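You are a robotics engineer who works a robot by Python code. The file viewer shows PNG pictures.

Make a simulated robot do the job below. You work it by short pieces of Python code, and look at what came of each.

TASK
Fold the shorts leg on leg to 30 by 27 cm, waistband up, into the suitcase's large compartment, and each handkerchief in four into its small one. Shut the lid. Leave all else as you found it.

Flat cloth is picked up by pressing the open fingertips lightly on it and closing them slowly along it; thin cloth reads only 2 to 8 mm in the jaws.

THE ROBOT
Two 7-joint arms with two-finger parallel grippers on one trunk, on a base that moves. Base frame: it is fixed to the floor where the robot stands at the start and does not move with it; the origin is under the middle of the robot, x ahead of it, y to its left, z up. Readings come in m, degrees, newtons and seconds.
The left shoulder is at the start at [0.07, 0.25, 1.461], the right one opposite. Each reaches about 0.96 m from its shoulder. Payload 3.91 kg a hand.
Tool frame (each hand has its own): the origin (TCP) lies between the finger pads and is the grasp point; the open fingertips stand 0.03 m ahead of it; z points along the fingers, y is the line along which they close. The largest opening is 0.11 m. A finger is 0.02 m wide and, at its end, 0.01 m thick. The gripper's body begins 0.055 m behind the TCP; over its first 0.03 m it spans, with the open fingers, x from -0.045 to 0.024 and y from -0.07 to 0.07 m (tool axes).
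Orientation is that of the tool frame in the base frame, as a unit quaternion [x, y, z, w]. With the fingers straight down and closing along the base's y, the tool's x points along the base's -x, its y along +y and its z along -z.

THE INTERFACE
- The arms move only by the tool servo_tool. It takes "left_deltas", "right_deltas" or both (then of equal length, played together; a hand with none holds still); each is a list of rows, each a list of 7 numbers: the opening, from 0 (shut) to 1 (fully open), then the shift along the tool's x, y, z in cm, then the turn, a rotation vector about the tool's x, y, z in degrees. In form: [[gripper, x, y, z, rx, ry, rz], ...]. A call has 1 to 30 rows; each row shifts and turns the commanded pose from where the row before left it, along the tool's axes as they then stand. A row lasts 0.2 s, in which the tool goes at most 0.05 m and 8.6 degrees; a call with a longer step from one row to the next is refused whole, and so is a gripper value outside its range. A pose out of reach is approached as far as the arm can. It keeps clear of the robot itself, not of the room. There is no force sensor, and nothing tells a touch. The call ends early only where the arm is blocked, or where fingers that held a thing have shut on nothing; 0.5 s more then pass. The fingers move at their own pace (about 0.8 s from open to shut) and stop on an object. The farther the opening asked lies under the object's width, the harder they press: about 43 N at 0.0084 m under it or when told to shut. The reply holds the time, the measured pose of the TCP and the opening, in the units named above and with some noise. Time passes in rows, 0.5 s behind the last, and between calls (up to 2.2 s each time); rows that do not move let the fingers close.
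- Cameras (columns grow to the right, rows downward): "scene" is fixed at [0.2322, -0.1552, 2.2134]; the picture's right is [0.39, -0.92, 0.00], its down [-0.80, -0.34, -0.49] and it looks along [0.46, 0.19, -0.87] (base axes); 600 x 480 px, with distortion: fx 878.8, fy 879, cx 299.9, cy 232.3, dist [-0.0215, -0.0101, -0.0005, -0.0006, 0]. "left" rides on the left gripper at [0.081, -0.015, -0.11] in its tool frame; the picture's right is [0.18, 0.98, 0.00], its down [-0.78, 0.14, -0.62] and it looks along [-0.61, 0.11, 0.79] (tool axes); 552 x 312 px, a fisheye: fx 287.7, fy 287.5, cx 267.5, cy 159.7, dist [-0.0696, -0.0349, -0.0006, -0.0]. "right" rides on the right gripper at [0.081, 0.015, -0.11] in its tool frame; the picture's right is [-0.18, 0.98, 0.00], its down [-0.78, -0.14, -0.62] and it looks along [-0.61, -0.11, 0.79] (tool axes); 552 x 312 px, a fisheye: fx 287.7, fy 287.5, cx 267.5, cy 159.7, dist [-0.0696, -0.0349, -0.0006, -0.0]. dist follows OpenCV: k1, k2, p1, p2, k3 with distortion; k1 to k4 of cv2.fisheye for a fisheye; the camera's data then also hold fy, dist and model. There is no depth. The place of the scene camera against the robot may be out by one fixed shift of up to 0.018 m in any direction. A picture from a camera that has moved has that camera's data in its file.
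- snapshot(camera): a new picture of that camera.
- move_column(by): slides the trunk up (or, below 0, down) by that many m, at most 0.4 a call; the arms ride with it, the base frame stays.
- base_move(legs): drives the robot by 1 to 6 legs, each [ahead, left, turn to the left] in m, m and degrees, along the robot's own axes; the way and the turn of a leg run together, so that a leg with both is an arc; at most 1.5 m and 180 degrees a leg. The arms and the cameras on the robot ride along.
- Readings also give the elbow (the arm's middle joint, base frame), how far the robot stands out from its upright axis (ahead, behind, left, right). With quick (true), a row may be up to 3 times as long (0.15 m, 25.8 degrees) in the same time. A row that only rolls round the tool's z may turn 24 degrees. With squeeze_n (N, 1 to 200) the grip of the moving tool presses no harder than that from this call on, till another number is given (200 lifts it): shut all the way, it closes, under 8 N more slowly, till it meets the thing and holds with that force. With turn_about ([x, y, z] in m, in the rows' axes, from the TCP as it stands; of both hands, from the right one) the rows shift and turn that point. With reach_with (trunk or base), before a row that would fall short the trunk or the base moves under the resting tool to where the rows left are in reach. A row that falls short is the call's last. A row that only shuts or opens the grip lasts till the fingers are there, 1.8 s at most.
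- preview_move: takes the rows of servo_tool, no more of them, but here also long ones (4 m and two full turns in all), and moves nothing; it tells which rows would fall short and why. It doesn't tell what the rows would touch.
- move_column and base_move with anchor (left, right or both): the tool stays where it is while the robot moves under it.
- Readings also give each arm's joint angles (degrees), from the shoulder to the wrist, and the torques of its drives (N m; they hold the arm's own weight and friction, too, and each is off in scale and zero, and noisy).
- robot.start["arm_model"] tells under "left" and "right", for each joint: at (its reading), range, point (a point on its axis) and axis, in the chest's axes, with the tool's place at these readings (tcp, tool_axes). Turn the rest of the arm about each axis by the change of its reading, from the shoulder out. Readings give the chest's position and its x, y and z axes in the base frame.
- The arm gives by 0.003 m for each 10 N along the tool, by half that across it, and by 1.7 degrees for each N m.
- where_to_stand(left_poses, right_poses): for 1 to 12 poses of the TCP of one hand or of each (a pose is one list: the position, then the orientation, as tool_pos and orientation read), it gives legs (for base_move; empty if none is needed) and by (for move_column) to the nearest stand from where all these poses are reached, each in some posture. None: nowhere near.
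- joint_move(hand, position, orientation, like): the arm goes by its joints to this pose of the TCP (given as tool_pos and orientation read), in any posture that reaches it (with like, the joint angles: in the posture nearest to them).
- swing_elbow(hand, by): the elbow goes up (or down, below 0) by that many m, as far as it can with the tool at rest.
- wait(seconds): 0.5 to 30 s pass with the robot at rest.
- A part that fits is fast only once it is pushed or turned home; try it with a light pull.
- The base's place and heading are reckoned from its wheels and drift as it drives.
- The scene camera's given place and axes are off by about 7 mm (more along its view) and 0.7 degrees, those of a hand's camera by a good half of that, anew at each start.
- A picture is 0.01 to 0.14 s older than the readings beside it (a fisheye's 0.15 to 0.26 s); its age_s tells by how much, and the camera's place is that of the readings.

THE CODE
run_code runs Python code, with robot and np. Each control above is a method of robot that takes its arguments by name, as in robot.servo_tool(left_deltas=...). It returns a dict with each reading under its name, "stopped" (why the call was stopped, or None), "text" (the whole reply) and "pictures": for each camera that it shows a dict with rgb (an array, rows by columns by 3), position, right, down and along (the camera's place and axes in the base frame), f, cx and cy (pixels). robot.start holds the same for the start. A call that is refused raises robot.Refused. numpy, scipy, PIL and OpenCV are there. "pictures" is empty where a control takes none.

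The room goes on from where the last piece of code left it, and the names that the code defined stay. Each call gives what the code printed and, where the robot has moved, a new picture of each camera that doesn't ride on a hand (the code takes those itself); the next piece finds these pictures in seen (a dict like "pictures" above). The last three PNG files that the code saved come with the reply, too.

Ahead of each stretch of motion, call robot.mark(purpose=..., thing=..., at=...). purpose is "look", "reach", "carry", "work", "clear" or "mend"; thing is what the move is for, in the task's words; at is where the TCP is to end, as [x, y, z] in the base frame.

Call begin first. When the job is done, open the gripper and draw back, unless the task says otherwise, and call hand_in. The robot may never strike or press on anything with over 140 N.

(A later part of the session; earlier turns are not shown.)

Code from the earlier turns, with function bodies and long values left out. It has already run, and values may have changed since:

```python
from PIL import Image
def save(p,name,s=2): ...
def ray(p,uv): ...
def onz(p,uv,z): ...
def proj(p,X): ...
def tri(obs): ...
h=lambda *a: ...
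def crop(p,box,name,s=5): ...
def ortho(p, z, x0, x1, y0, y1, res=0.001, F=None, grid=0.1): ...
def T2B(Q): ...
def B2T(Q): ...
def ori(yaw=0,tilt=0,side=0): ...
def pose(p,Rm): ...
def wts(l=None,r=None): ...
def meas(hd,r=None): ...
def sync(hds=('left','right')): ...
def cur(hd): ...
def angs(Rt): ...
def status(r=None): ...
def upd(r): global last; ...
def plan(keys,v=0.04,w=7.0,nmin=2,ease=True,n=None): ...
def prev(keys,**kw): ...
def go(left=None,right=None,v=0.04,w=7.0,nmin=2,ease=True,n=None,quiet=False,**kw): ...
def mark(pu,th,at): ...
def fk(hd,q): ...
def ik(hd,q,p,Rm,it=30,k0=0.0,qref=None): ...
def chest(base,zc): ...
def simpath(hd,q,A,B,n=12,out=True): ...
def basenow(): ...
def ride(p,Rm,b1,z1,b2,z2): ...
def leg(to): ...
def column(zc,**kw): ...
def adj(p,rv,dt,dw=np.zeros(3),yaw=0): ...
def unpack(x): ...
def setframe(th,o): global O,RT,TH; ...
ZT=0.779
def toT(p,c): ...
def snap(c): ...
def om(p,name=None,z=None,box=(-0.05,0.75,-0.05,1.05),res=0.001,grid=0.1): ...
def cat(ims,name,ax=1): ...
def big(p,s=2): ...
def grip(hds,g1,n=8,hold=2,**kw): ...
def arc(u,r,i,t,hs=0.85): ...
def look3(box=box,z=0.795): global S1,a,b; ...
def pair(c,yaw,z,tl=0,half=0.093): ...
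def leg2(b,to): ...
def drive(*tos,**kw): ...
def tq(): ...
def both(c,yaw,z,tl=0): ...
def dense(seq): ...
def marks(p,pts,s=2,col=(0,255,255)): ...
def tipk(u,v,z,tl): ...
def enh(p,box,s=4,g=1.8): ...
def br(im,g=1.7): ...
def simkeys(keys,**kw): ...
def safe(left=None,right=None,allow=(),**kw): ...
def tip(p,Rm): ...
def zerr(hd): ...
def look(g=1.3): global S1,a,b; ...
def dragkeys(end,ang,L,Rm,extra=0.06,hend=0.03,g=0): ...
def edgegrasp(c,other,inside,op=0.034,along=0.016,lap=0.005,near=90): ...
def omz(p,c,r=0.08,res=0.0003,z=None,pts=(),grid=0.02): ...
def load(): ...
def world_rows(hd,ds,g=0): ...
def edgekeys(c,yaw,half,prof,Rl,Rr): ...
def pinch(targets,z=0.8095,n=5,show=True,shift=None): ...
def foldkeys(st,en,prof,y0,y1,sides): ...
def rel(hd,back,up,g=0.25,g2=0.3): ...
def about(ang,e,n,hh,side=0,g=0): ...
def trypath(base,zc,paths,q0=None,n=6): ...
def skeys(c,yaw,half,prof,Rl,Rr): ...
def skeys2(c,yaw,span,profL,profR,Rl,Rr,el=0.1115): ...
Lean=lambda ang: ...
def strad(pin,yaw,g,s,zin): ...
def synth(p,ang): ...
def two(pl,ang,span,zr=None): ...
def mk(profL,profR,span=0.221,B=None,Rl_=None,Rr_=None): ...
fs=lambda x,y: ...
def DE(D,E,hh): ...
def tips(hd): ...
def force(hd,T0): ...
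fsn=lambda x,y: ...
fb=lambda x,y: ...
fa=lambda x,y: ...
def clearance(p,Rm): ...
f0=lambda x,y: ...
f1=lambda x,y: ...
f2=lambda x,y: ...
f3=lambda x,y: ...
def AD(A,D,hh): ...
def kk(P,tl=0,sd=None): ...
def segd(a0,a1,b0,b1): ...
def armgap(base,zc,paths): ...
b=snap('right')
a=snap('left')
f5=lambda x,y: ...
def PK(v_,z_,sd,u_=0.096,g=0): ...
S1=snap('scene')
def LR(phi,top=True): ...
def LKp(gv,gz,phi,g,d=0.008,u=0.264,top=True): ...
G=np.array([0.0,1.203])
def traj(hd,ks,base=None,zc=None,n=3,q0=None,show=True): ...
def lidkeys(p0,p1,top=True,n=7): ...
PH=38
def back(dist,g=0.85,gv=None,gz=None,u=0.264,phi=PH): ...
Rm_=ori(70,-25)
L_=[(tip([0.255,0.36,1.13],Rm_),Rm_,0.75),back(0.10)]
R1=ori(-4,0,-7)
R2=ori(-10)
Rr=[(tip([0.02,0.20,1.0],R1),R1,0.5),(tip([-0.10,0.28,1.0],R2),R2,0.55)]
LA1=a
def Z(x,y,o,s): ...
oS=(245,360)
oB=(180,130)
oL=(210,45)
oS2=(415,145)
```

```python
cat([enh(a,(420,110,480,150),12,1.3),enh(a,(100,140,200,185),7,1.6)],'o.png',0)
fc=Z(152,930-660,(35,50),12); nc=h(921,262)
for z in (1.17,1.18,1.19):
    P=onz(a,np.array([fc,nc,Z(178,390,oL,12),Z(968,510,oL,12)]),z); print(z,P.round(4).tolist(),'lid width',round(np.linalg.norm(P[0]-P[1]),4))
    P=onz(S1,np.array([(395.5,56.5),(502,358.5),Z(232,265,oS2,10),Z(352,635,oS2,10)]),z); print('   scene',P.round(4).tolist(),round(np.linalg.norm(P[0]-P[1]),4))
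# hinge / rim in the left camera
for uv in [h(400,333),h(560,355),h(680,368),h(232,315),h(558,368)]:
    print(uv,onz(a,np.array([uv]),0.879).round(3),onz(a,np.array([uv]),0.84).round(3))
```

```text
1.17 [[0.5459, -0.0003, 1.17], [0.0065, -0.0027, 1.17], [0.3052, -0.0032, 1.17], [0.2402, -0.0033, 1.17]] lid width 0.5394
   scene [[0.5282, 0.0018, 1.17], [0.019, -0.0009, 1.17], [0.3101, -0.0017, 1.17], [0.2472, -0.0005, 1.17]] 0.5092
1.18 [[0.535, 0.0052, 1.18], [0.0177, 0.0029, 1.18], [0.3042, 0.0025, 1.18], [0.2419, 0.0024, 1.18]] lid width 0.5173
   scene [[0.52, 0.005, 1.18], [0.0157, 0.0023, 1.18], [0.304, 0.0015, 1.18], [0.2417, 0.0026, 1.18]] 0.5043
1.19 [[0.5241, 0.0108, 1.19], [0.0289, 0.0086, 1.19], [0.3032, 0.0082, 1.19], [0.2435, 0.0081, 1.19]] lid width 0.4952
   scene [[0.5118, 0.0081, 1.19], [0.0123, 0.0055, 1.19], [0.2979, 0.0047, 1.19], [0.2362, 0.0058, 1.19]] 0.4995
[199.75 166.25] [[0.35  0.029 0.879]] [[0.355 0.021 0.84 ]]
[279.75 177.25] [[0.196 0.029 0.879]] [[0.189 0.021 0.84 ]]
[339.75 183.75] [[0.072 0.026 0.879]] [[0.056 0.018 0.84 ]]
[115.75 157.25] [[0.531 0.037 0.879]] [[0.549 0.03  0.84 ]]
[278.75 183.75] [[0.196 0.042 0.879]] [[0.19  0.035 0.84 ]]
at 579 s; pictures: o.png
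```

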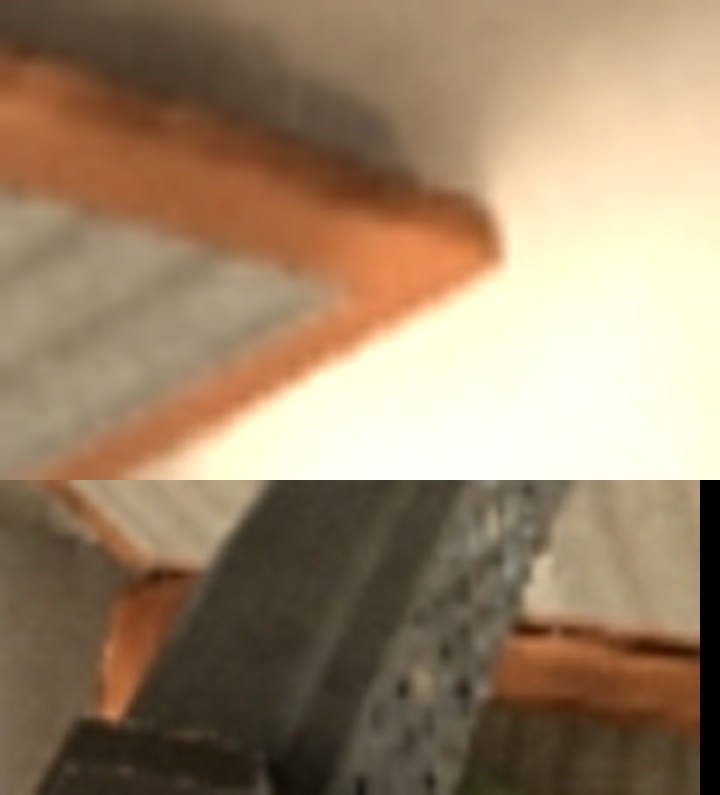

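```python
for uv in [h(155,288),h(190,291),h(222,296)]: print(onz(a,np.array([uv]),ZT).round(3))
G=np.array([0.002,1.199])
k=back(0.04,0.85,u=0.274)
mark('reach',"the suitcase lid's tab",list(back(0,u=0.274)[0]))
ok=safe(left=[k],v=0.02,w=5,allow=('lid',))
a=snap('left'); LA2=a; S1=snap('scene')
cat([br(big(a),1.5),enh(S1,(370,120,490,240),7,1.5)],'a.png',0)
```

```text
[[0.712 0.002 0.779]]
[[ 0.65  -0.002  0.779]]
[[ 0.599 -0.002  0.779]]
5 rows: every row is in reach
left T [0.2738 0.0512 1.2373] ang [ 90.1 -52.   -0.1] err mm [-0.2  0.3  0.1] grip 0.0935 elbow [0.32 0.57 1.33] q [90.4, 13.4, -86.0, 64.0, -104.2, 42.9, 15.9]
right T [-0.1     0.2794  1.0293] ang [-9.9  0.2 -0.1] err mm [-0.  -0.6 -0.7] grip 0.059 elbow [-0.42  0.11  1.31] q [87.3, 49.0, -106.6, 129.4, 76.1, -76.8, 42.0]
base [-0.2263  0.7239] -50.1 chest z 1.3286 out [0.89, 0.29, 0.4, 0.62] t 580.5 stopped None
at 580 s; pictures: scene, a.png
```

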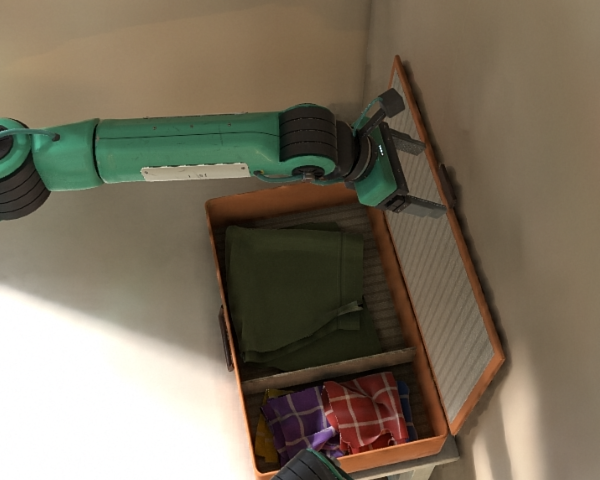

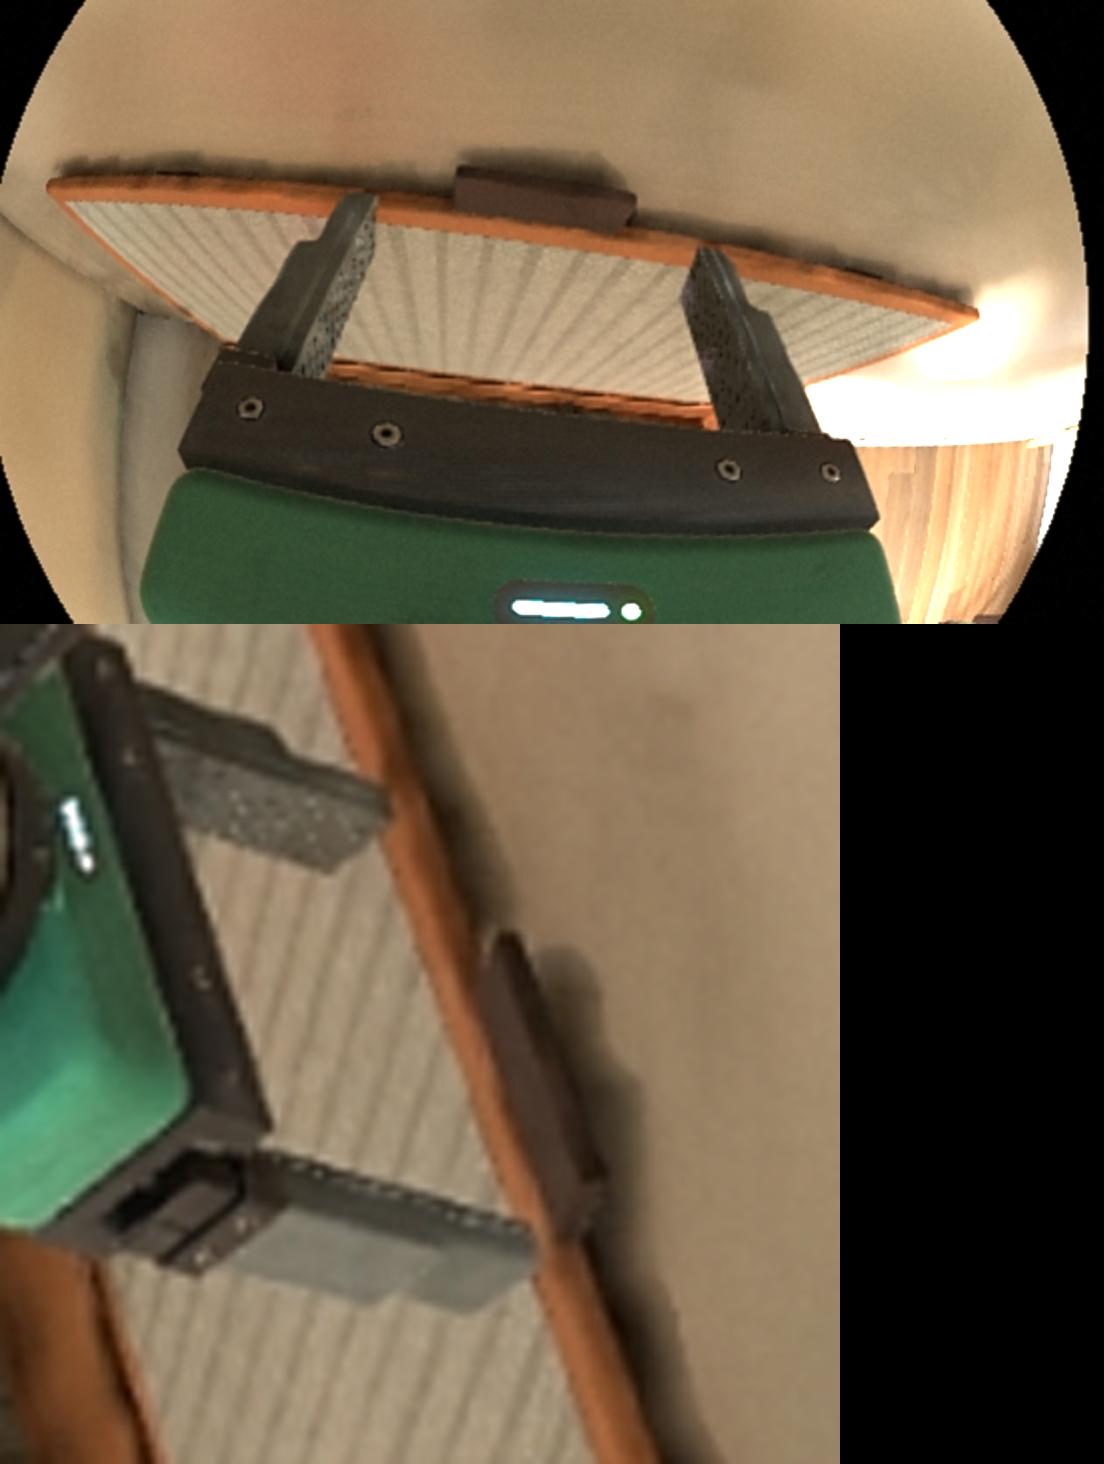

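```python
oL2=(215,70)
im=enh(a,(215,70,330,130),12,2.2)
cat([im,enh(a,(15,75,75,115),12,1.8),enh(a,(440,135,500,175),12,1.2)],'o.png',0)
# fingertip corners as projected
p,R_=cur('left')[:2]; w=0.0935/2
F=np.array([p+R_@np.array([x,y,0.03]) for y in(-w,w) for x in (0.01,-0.01)]); print(F.round(4)); print(proj(a,F).round(1)*2, (proj(S1,F)-[370,120]+0.5).round(1)*7+[0,624])
```

```text
[[0.3208 0.0211 1.2266]
 [0.3208 0.0334 1.2108]
 [0.2272 0.0211 1.2266]
 [0.2272 0.0334 1.2108]]
[[386.  189. ]
 [383.2 248. ]
 [701.  239. ]
 [681.  292.2]] [[ 387.8  800.4]
 [ 318.5  857.1]
 [ 525.  1196.6]
 [ 451.5 1251.9]]
at 580 s; pictures: o.png
```

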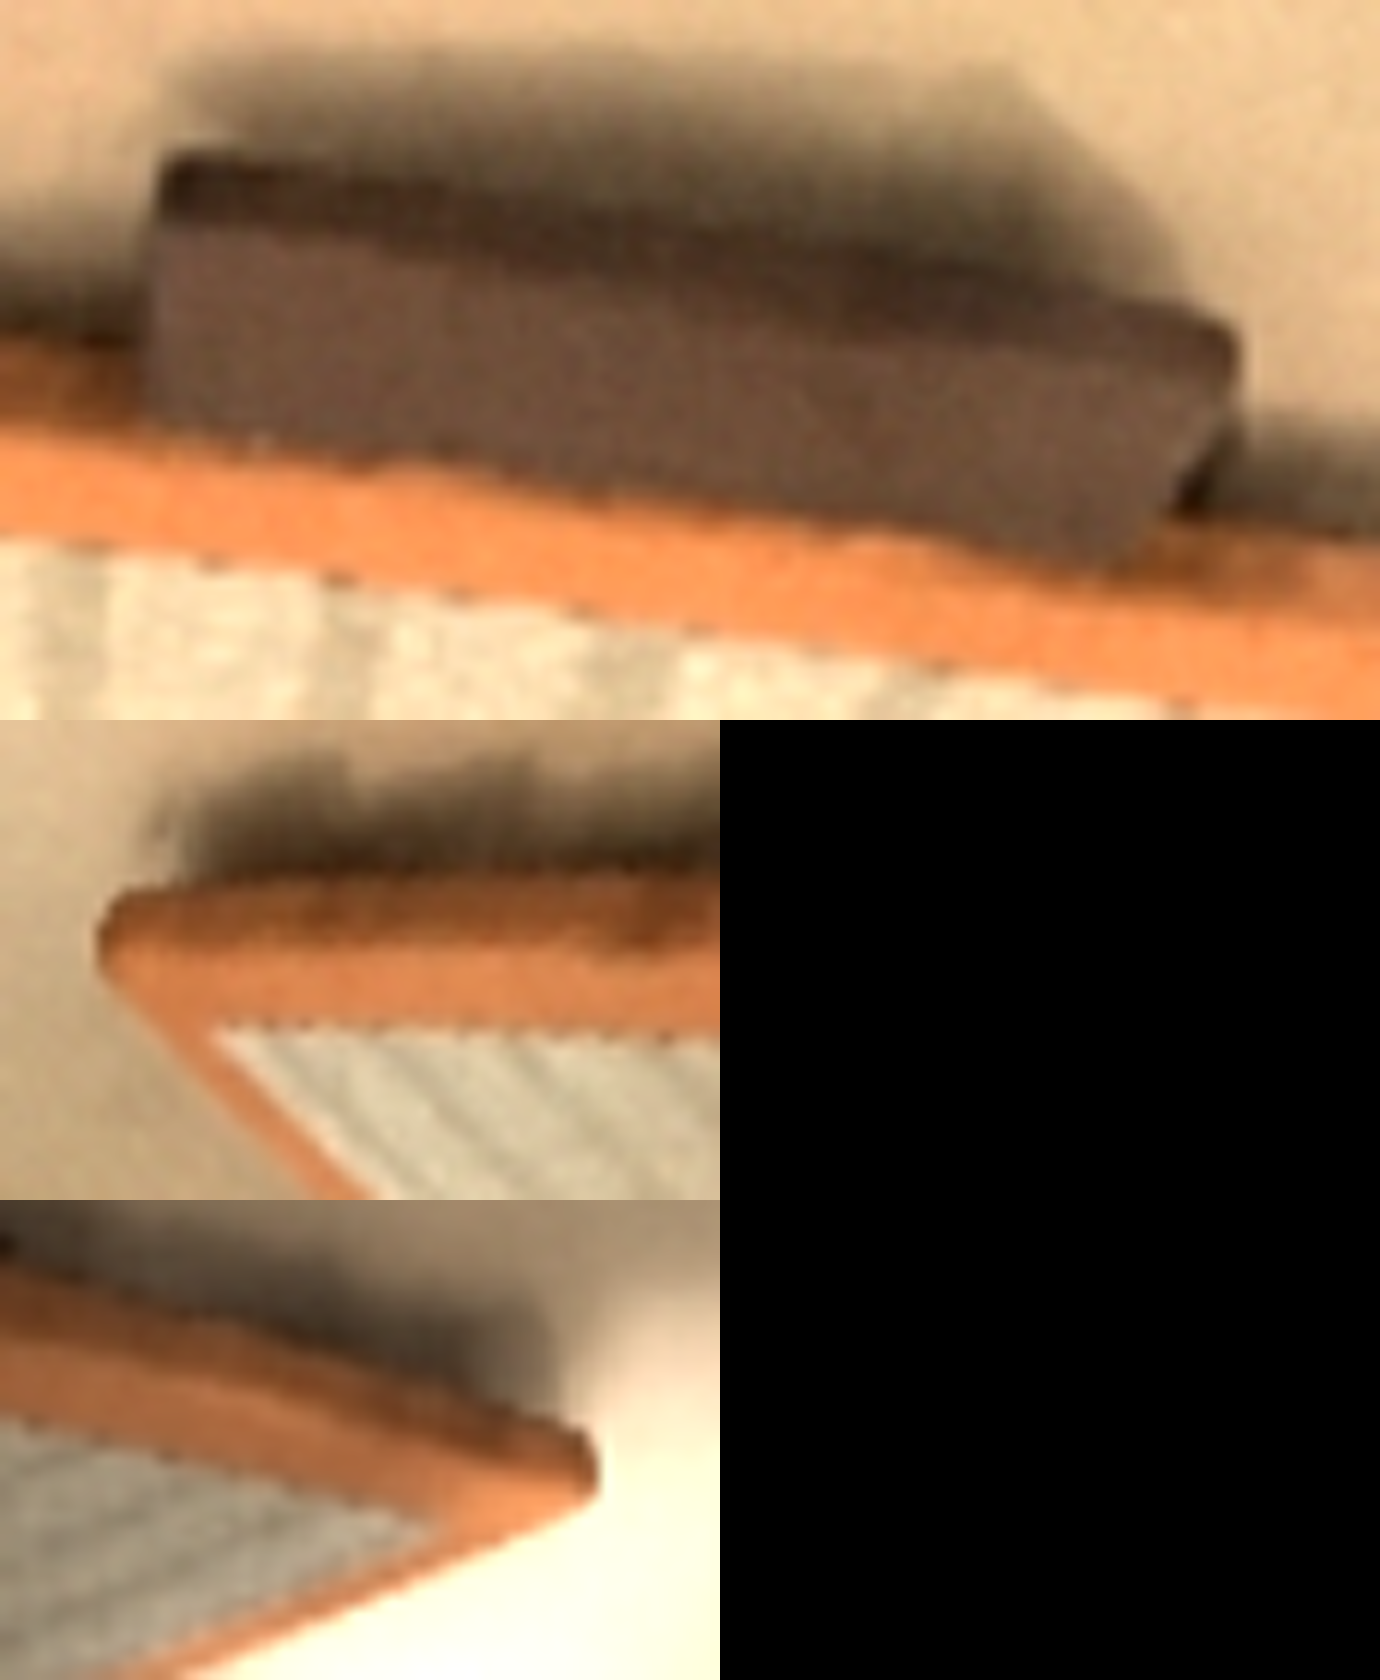

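```python
off=np.array([2.5,-3.5])
pairs=[('far base',Z(178,390,oL,12),Z(140,425,oL2,12)),('far top',Z(185,215,oL,12),Z(155,222,oL2,12)),('far top back',Z(200,172,oL,12),Z(175,150,oL2,12)),
('near base',Z(968,510,oL,12),Z(1115,572,oL2,12)),('near top',Z(1012,325,oL,12),Z(1232,385,oL2,12)),('near top back',Z(1010,288,oL,12),Z(1238,320,oL2,12)),
('far corner',Z(150,942-660,(35,50),12),Z(100,962-720,(15,75),12)),('near corner',Z(503,258,(420,110),12),Z(597,1490-1200,(440,135),12))]
for nm,p1,p2 in pairs:
    r0=tri([(LA1,p1),(LA2,p2)]); r1=tri([(LA1,np.array(p1)+off),(LA2,np.array(p2)+off)])
    print(nm,r0[0],r1[0],np.abs(r1[1]).max())
for z in (1.18,1.185,1.19):
    P=onz(LA2,np.array([pairs[i][2] for i in (0,3,6,7)])+off,z); print(z,P.round(4).tolist(),np.linalg.norm(P[2]-P[3]).round(4),np.linalg.norm(P[0]-P[1]).round(4))
    P=onz(LA1,np.array([pairs[i][1] for i in (0,3,6,7)])+off,z); print('   ',P.round(4).tolist(),np.linalg.norm(P[2]-P[3]).round(4),np.linalg.norm(P[0]-P[1]).round(4))
for uv in [h(155,288),h(190,291),h(222,296)]: print('wall/table',onz(LA1,np.array([uv])+off,ZT).round(3))
for uv in [h(400,333),h(560,355),h(680,368)]: print('hinge',onz(LA1,np.array([uv])+off,0.88).round(3))
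```

```text
far base [0.303  0.0102 1.1936] [0.301  0.0107 1.2009] 0.6
far top [0.3029 0.0076 1.2138] [0.301  0.0088 1.2214] 0.4
far top back [0.3031 0.0001 1.2082] [0.3011 0.0017 1.2163] 0.3
near base [0.2432 0.0053 1.1842] [0.2422 0.0038 1.1884] 1.3
near top [0.2464 0.0091 1.2182] [0.2455 0.0076 1.2214] 0.7
near top back [0.2462 0.0049 1.2171] [0.2452 0.0033 1.2201] 0.2
far corner [0.5264 0.0108 1.1871] [0.5228 0.0069 1.1879] 0.4
near corner [0.0193 0.0048 1.1838] [0.0175 0.0013 1.188 ] 0.1
1.18 [[0.3027, 0.0011, 1.18], [0.241, 0.0007, 1.18], [0.532, 0.0038, 1.18], [0.006, -0.0024, 1.18]] 0.526 0.0617
    [[0.3026, -0.0017, 1.18], [0.2398, -0.002, 1.18], [0.532, 0.0019, 1.18], [0.0081, -0.0037, 1.18]] 0.5239 0.0628
1.185 [[0.3024, 0.0034, 1.185], [0.2423, 0.003, 1.185], [0.5257, 0.0061, 1.185], [0.0134, 0.0, 1.185]] 0.5124 0.0601
    [[0.3021, 0.0012, 1.185], [0.2406, 0.001, 1.185], [0.5266, 0.0047, 1.185], [0.0139, -0.0007, 1.185]] 0.5127 0.0615
1.19 [[0.302, 0.0057, 1.19], [0.2436, 0.0053, 1.19], [0.5195, 0.0083, 1.19], [0.0207, 0.0024, 1.19]] 0.4988 0.0585
    [[0.3017, 0.0042, 1.19], [0.2415, 0.0039, 1.19], [0.5212, 0.0076, 1.19], [0.0197, 0.0023, 1.19]] 0.5015 0.0601
wall/table [[ 0.706 -0.009  0.779]]
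wall/table [[ 0.645 -0.012  0.779]]
wall/table [[ 0.594 -0.012  0.779]]
hinge [[0.346 0.022 0.88 ]]
hinge [[0.192 0.021 0.88 ]]
hinge [[0.067 0.019 0.88 ]]
at 580 s; pictures: none, as the robot has not moved
```

```python
UT=0.2725; G=np.array([0.0018,1.2035]); DD=0.005
k=LKp(G[0],G[1],PH,0.70,d=DD,u=UT)
T0=tq()
ok=safe(left=[k],v=0.01,w=5,allow=('lid',))
print(force('left',T0))
a=snap('left'); S1=snap('scene')
cat([enh(a,(150,50,400,200),5,1.8),enh(S1,(390,130,490,240),8,1.5)],'a.png',0)
```

```text
5 rows: every row is in reach
left T [0.2723 0.0222 1.2197] ang [ 90.1 -51.8  -0.1] err mm [-0.2  0.7  0.8] grip 0.0783 elbow [0.29 0.54 1.32] q [88.9, 8.1, -85.5, 55.1, -102.1, 41.6, 10.8]
right T [-0.0999  0.2801  1.0296] ang [-9.8  0.2 -0.2] err mm [ 0.1  0.1 -0.4] grip 0.059 elbow [-0.42  0.11  1.31] q [87.3, 48.9, -106.6, 129.4, 76.1, -76.8, 42.0]
base [-0.2263  0.7239] -50.1 chest z 1.3285 out [0.91, 0.29, 0.36, 0.62] t 581.9 stopped None
(array([ 0.4, -3.7, -0.9]), 3.8)
at 582 s; pictures: scene, a.png
```

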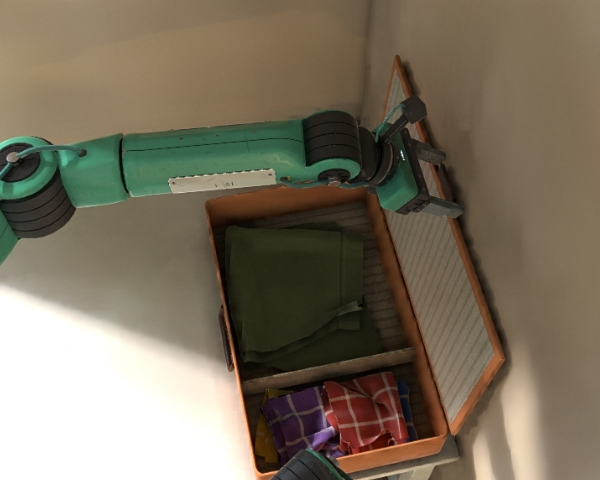

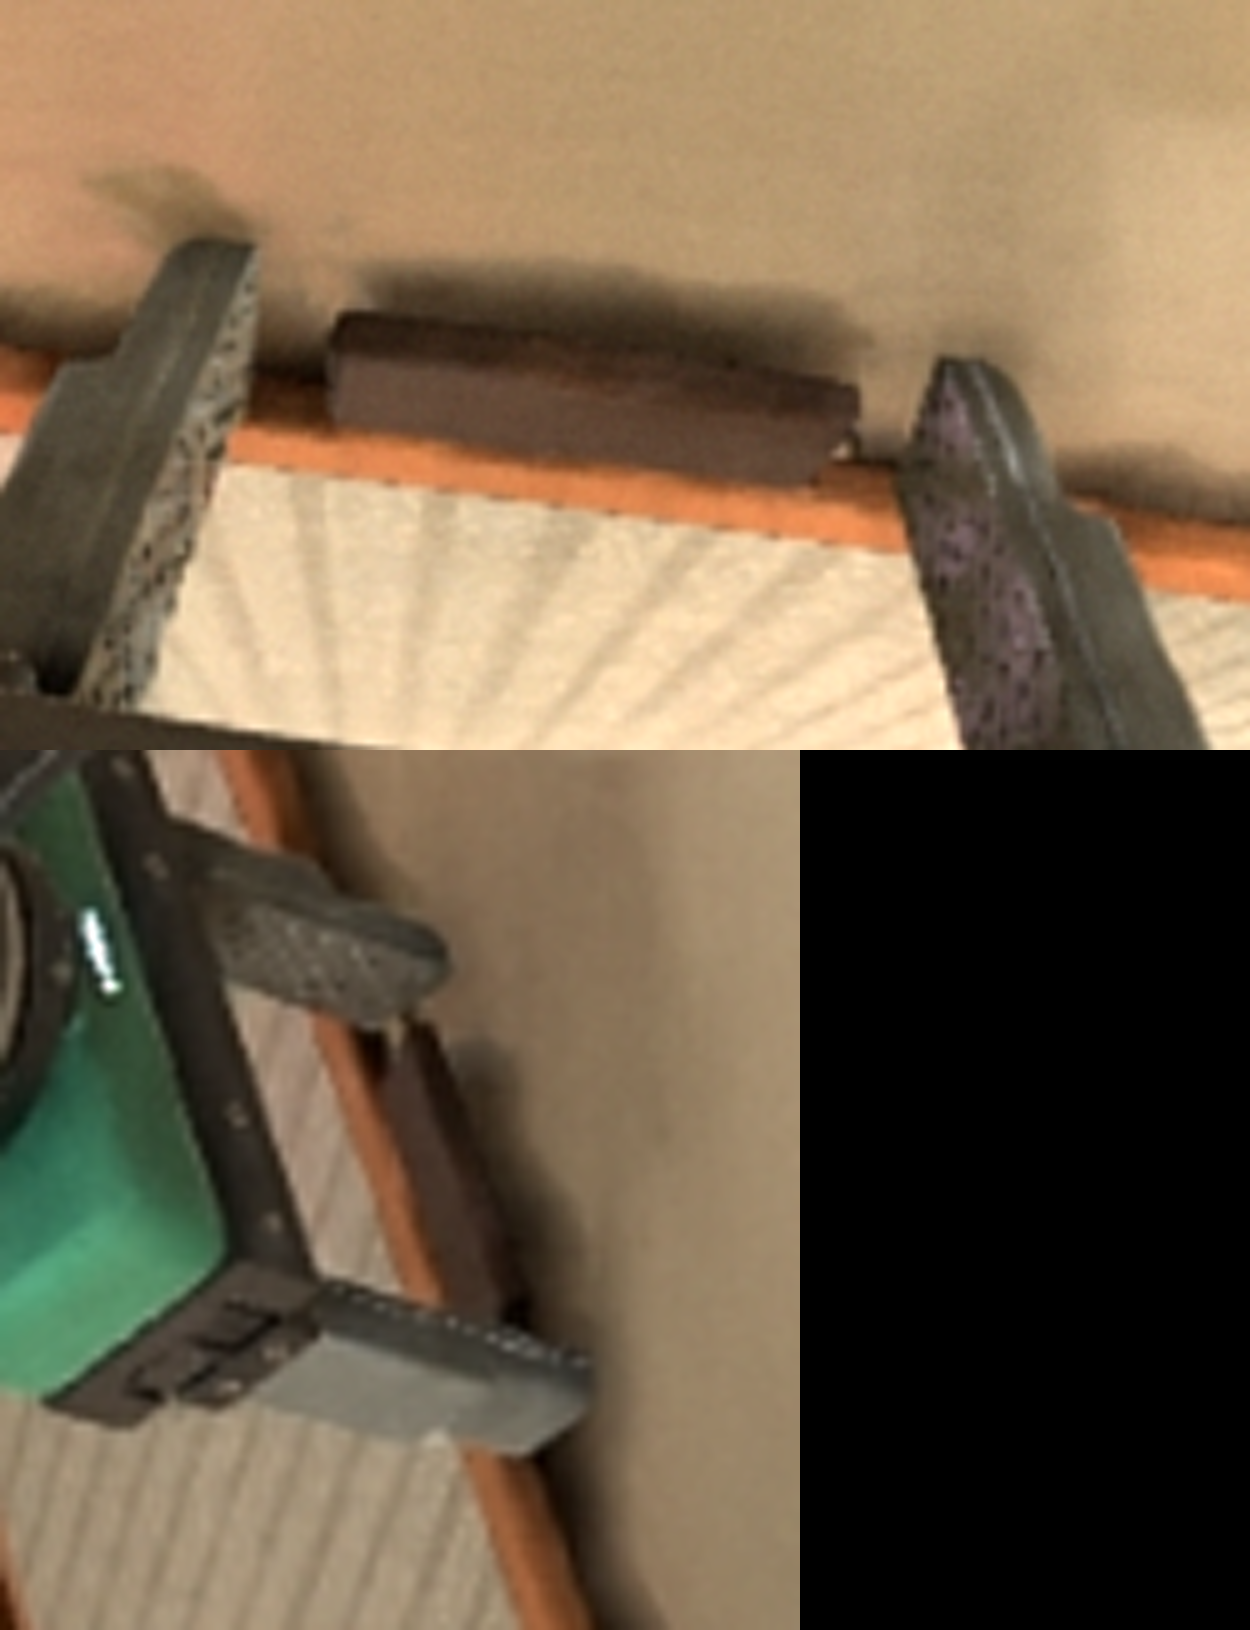

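```python
r=grip(['left'],0.40,n=3,hold=3,squeeze_n=15)
status(); print(force('left',T0))
a=snap('left'); S1=snap('scene'); LA3=a
cat([enh(a,(150,50,400,200),5,1.8),enh(S1,(390,130,490,240),8,1.5)],'a.png',0)
```

```text
left T [0.2729 0.0219 1.2193] ang [ 90.3 -51.8  -0.2] err mm [0.4 0.4 0.4] grip 0.06 elbow [0.29 0.54 1.32] q [88.9, 8.1, -85.6, 55.1, -102.5, 41.4, 11.3]
right T [-0.1001  0.2797  1.0298] ang [-9.9  0.2 -0.1] err mm [-0.1 -0.3 -0.2] grip 0.059 elbow [-0.42  0.11  1.31] q [87.3, 48.9, -106.5, 129.4, 76.1, -76.9, 42.0]
base [-0.2263  0.7239] -50.1 chest z 1.3285 out [0.9, 0.29, 0.36, 0.62] t 584.4 stopped None
(array([-0.2, -3.2, -0. ]), 3.2)
at 584 s; pictures: scene, a.png
```

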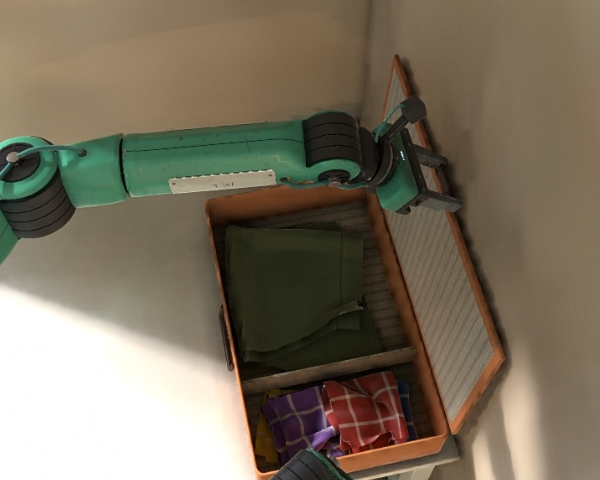

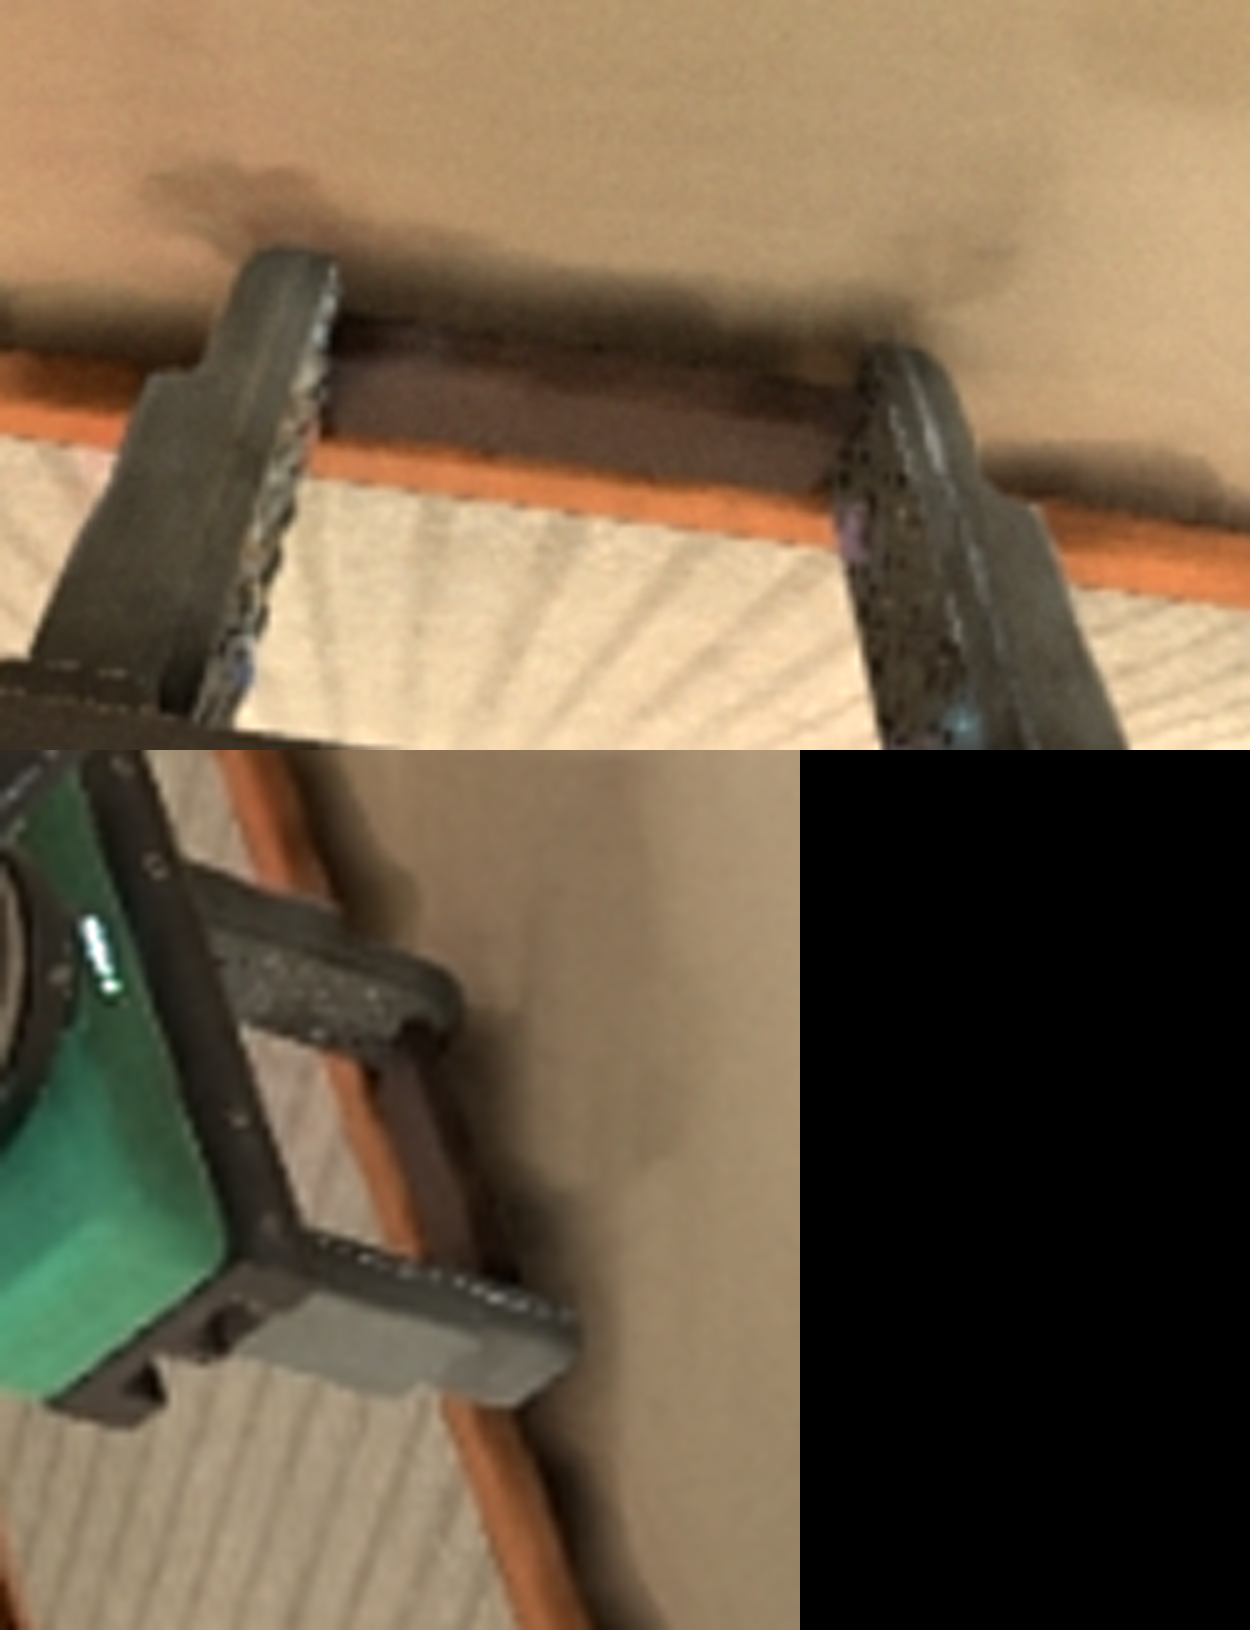

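```python
HV,HZ=0.024,0.881
Rg=np.hypot(G[0]-HV,G[1]-HZ); th0=np.degrees(np.arctan2(G[1]-HZ,G[0]-HV))
def arc(th,dr=0.0,g=0.40):
    s=(th0-th)/th0; r_=Rg-0.002*s+dr; t=np.radians(th)
    gv=HV+r_*np.cos(t)
    return LKp(gv,HZ+r_*np.sin(t),PH-10*s,g,d=DD,u=UT-0.0105*(gv-G[0]))
full=[arc(t) for t in np.linspace(th0,0.5,20)[1:]]
print(simkeys({'left':full},v=0.025)); r=prev({'left':full},v=0.025)
mark('work',"the suitcase's lid: shut it",list(full[-1][0]))
ok=safe(left=[arc(t) for t in np.linspace(th0,60,8)[1:]],v=0.022,w=5,allow=('lid',))
print(force('left',T0))
a=snap('left'); S1=snap('scene'); LA4=a
cat([br(big(a),1.5),enh(a,(150,50,370,200),5,1.5)],'a.png',0)
Image.fromarray(br(big(S1),1.3)).save('s.png')
```

```text
{'left': {'minv': np.float64(0.548), 'minz': np.float64(1.08), 'err': np.float64(0.0), 'q': [30.0, 45.0, -64.0, 100.0, -162.0, 18.0, 33.0], 'bad': []}}
23 rows: every row is in reach
11 rows: every row is in reach
left T [0.27   0.2063 1.1746] ang [ 90.3 -55.6  -0.4] err mm [-0.5  0.3  0.2] grip 0.06 elbow [0.39 0.71 1.3 ] q [84.1, 36.5, -88.8, 99.5, -126.9, 39.6, 39.0]
right T [-0.1     0.2796  1.0298] ang [-9.9  0.2 -0.1] err mm [-0.  -0.4 -0.2] grip 0.059 elbow [-0.42  0.11  1.31] q [87.5, 48.9, -106.9, 129.3, 76.2, -76.6, 42.0]
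base [-0.2263  0.7239] -50.1 chest z 1.329 out [0.76, 0.29, 0.54, 0.62] t 587.0 stopped None
(array([ 1.5,  2.7, -1.9]), 3.6)
at 587 s; pictures: scene, a.png, s.png
```

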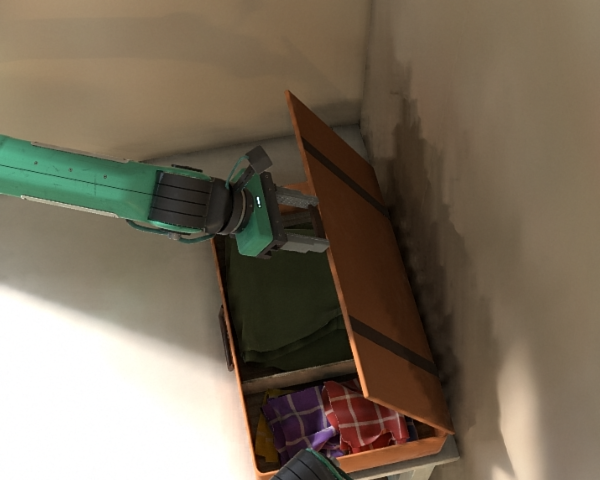

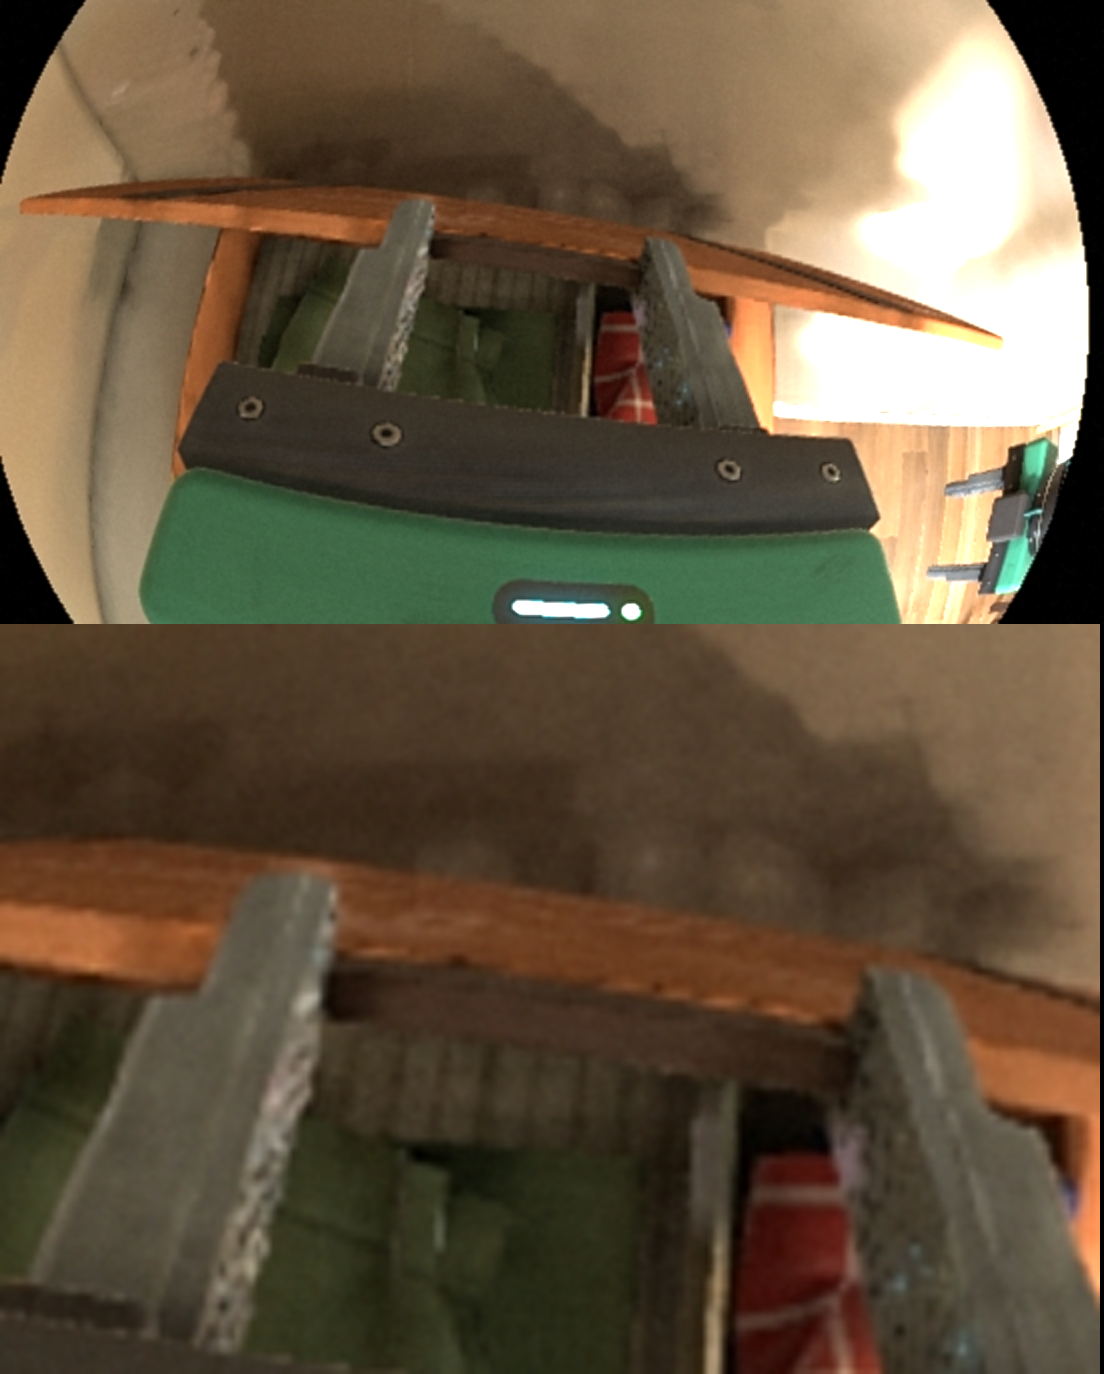

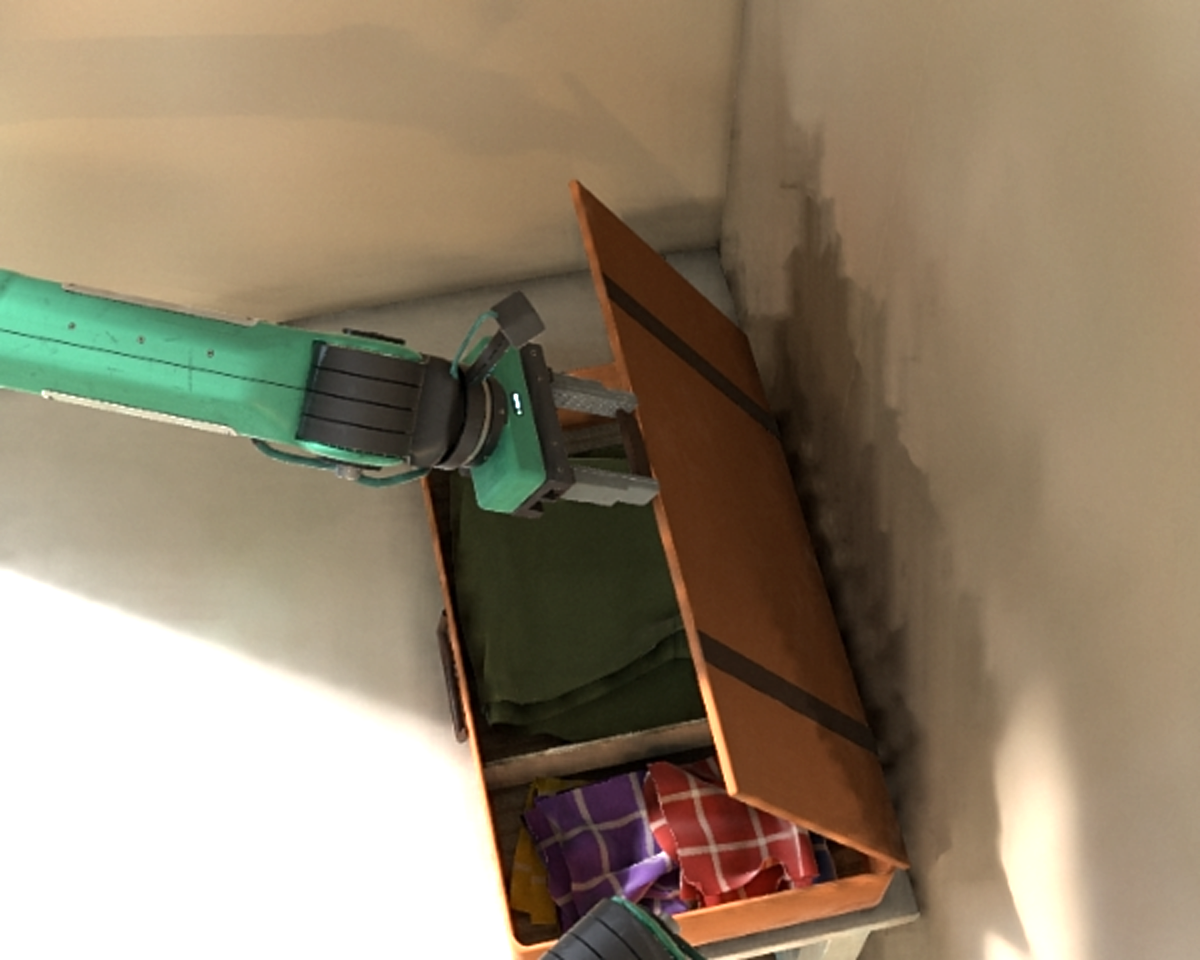

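```python
ok=safe(left=[arc(t) for t in np.linspace(60,3.0,13)[1:]],v=0.022,w=5,allow=('lid','case'))
print(force('left',T0))
a=snap('left'); S1=snap('scene'); b=snap('right'); LA5=a
cat([br(big(a),1.2),br(big(b),1.2)],'a.png',0)
Image.fromarray(br(big(S1),1.2)).save('s.png')
```

```text
17 rows: every row is in reach
left T [0.2704 0.3692 0.9091] ang [ 90.1 -61.7  -0.2] err mm [ 1.5  2.3 -0.6] grip 0.06 elbow [0.32 0.9  1.08] q [27.4, 46.5, -60.1, 103.7, -159.5, 20.6, 29.6]
right T [-0.0992  0.2804  1.0299] ang [-9.9  0.2 -0.2] err mm [ 0.8  0.4 -0.1] grip 0.059 elbow [-0.42  0.11  1.31] q [87.5, 48.8, -106.9, 129.1, 76.2, -76.6, 41.8]
base [-0.2263  0.7239] -50.1 chest z 1.3293 out [0.64, 0.29, 0.61, 0.62] t 590.9 stopped None
(array([-10.7,  41.8,  13.2]), 45.2)
at 591 s; pictures: scene, a.png, s.png
```

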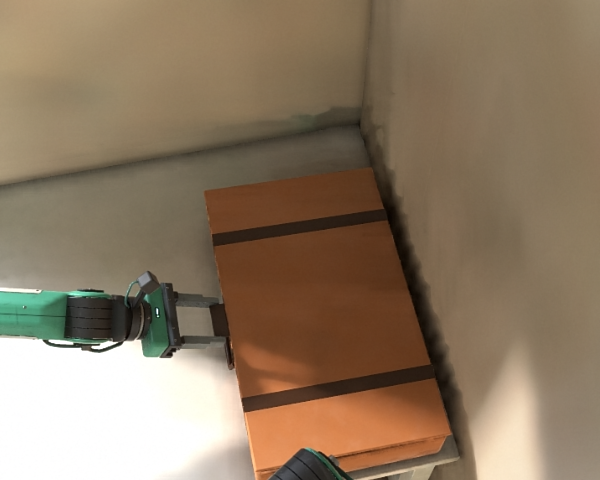

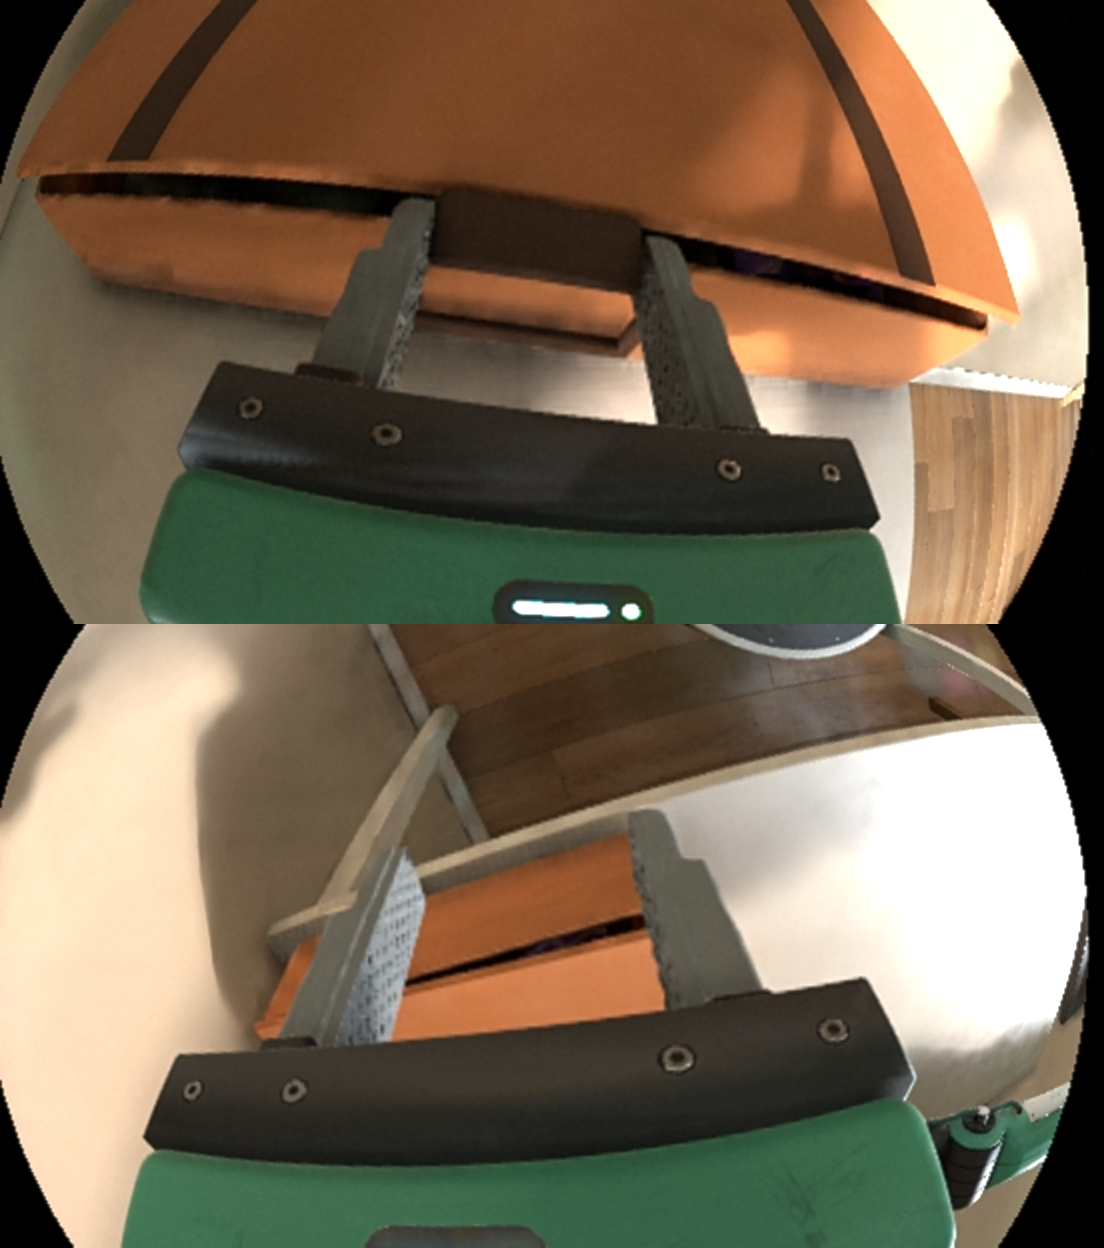

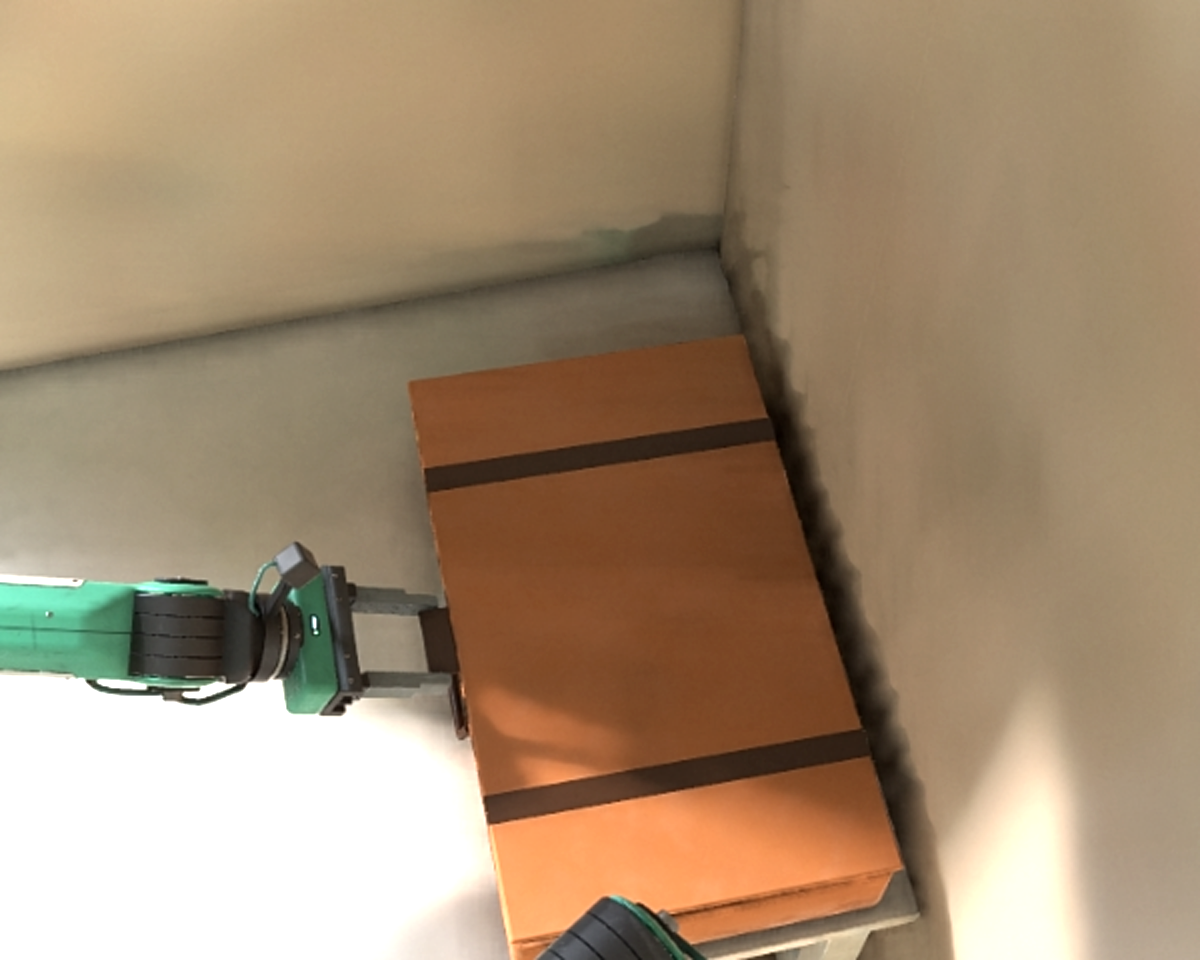

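```python
def onv(p,uv,v):
    P0=onz(p,np.array([uv],float),0.85)[0]; c=np.array(p['position']); d=P0-c; return c+d*(v-c[1])/d[1]
cat([enh(a,(100,65,230,125),9,1.4),enh(a,(320,100,450,160),9,1.4)],'o.png',0)
for x,y1,y2 in ((300,176,200),(760,247,277)):
    for v in (0.329,0.335): print(x,v,onv(a,np.array(h(x,y1))+off,v).round(4),onv(a,np.array(h(x,y2))+off,v).round(4))
print(tips('left'))
```

```text
300 0.329 [0.3465 0.329  0.8985] [0.3491 0.329  0.885 ]
300 0.335 [0.343  0.335  0.9067] [0.3454 0.335  0.894 ]
760 0.329 [0.1976 0.329  0.8995] [0.1877 0.329  0.8815]
760 0.335 [0.2029 0.335  0.9076] [0.1936 0.335  0.8907]
[0.2689 0.3405 0.8954]
at 591 s; pictures: o.png
```

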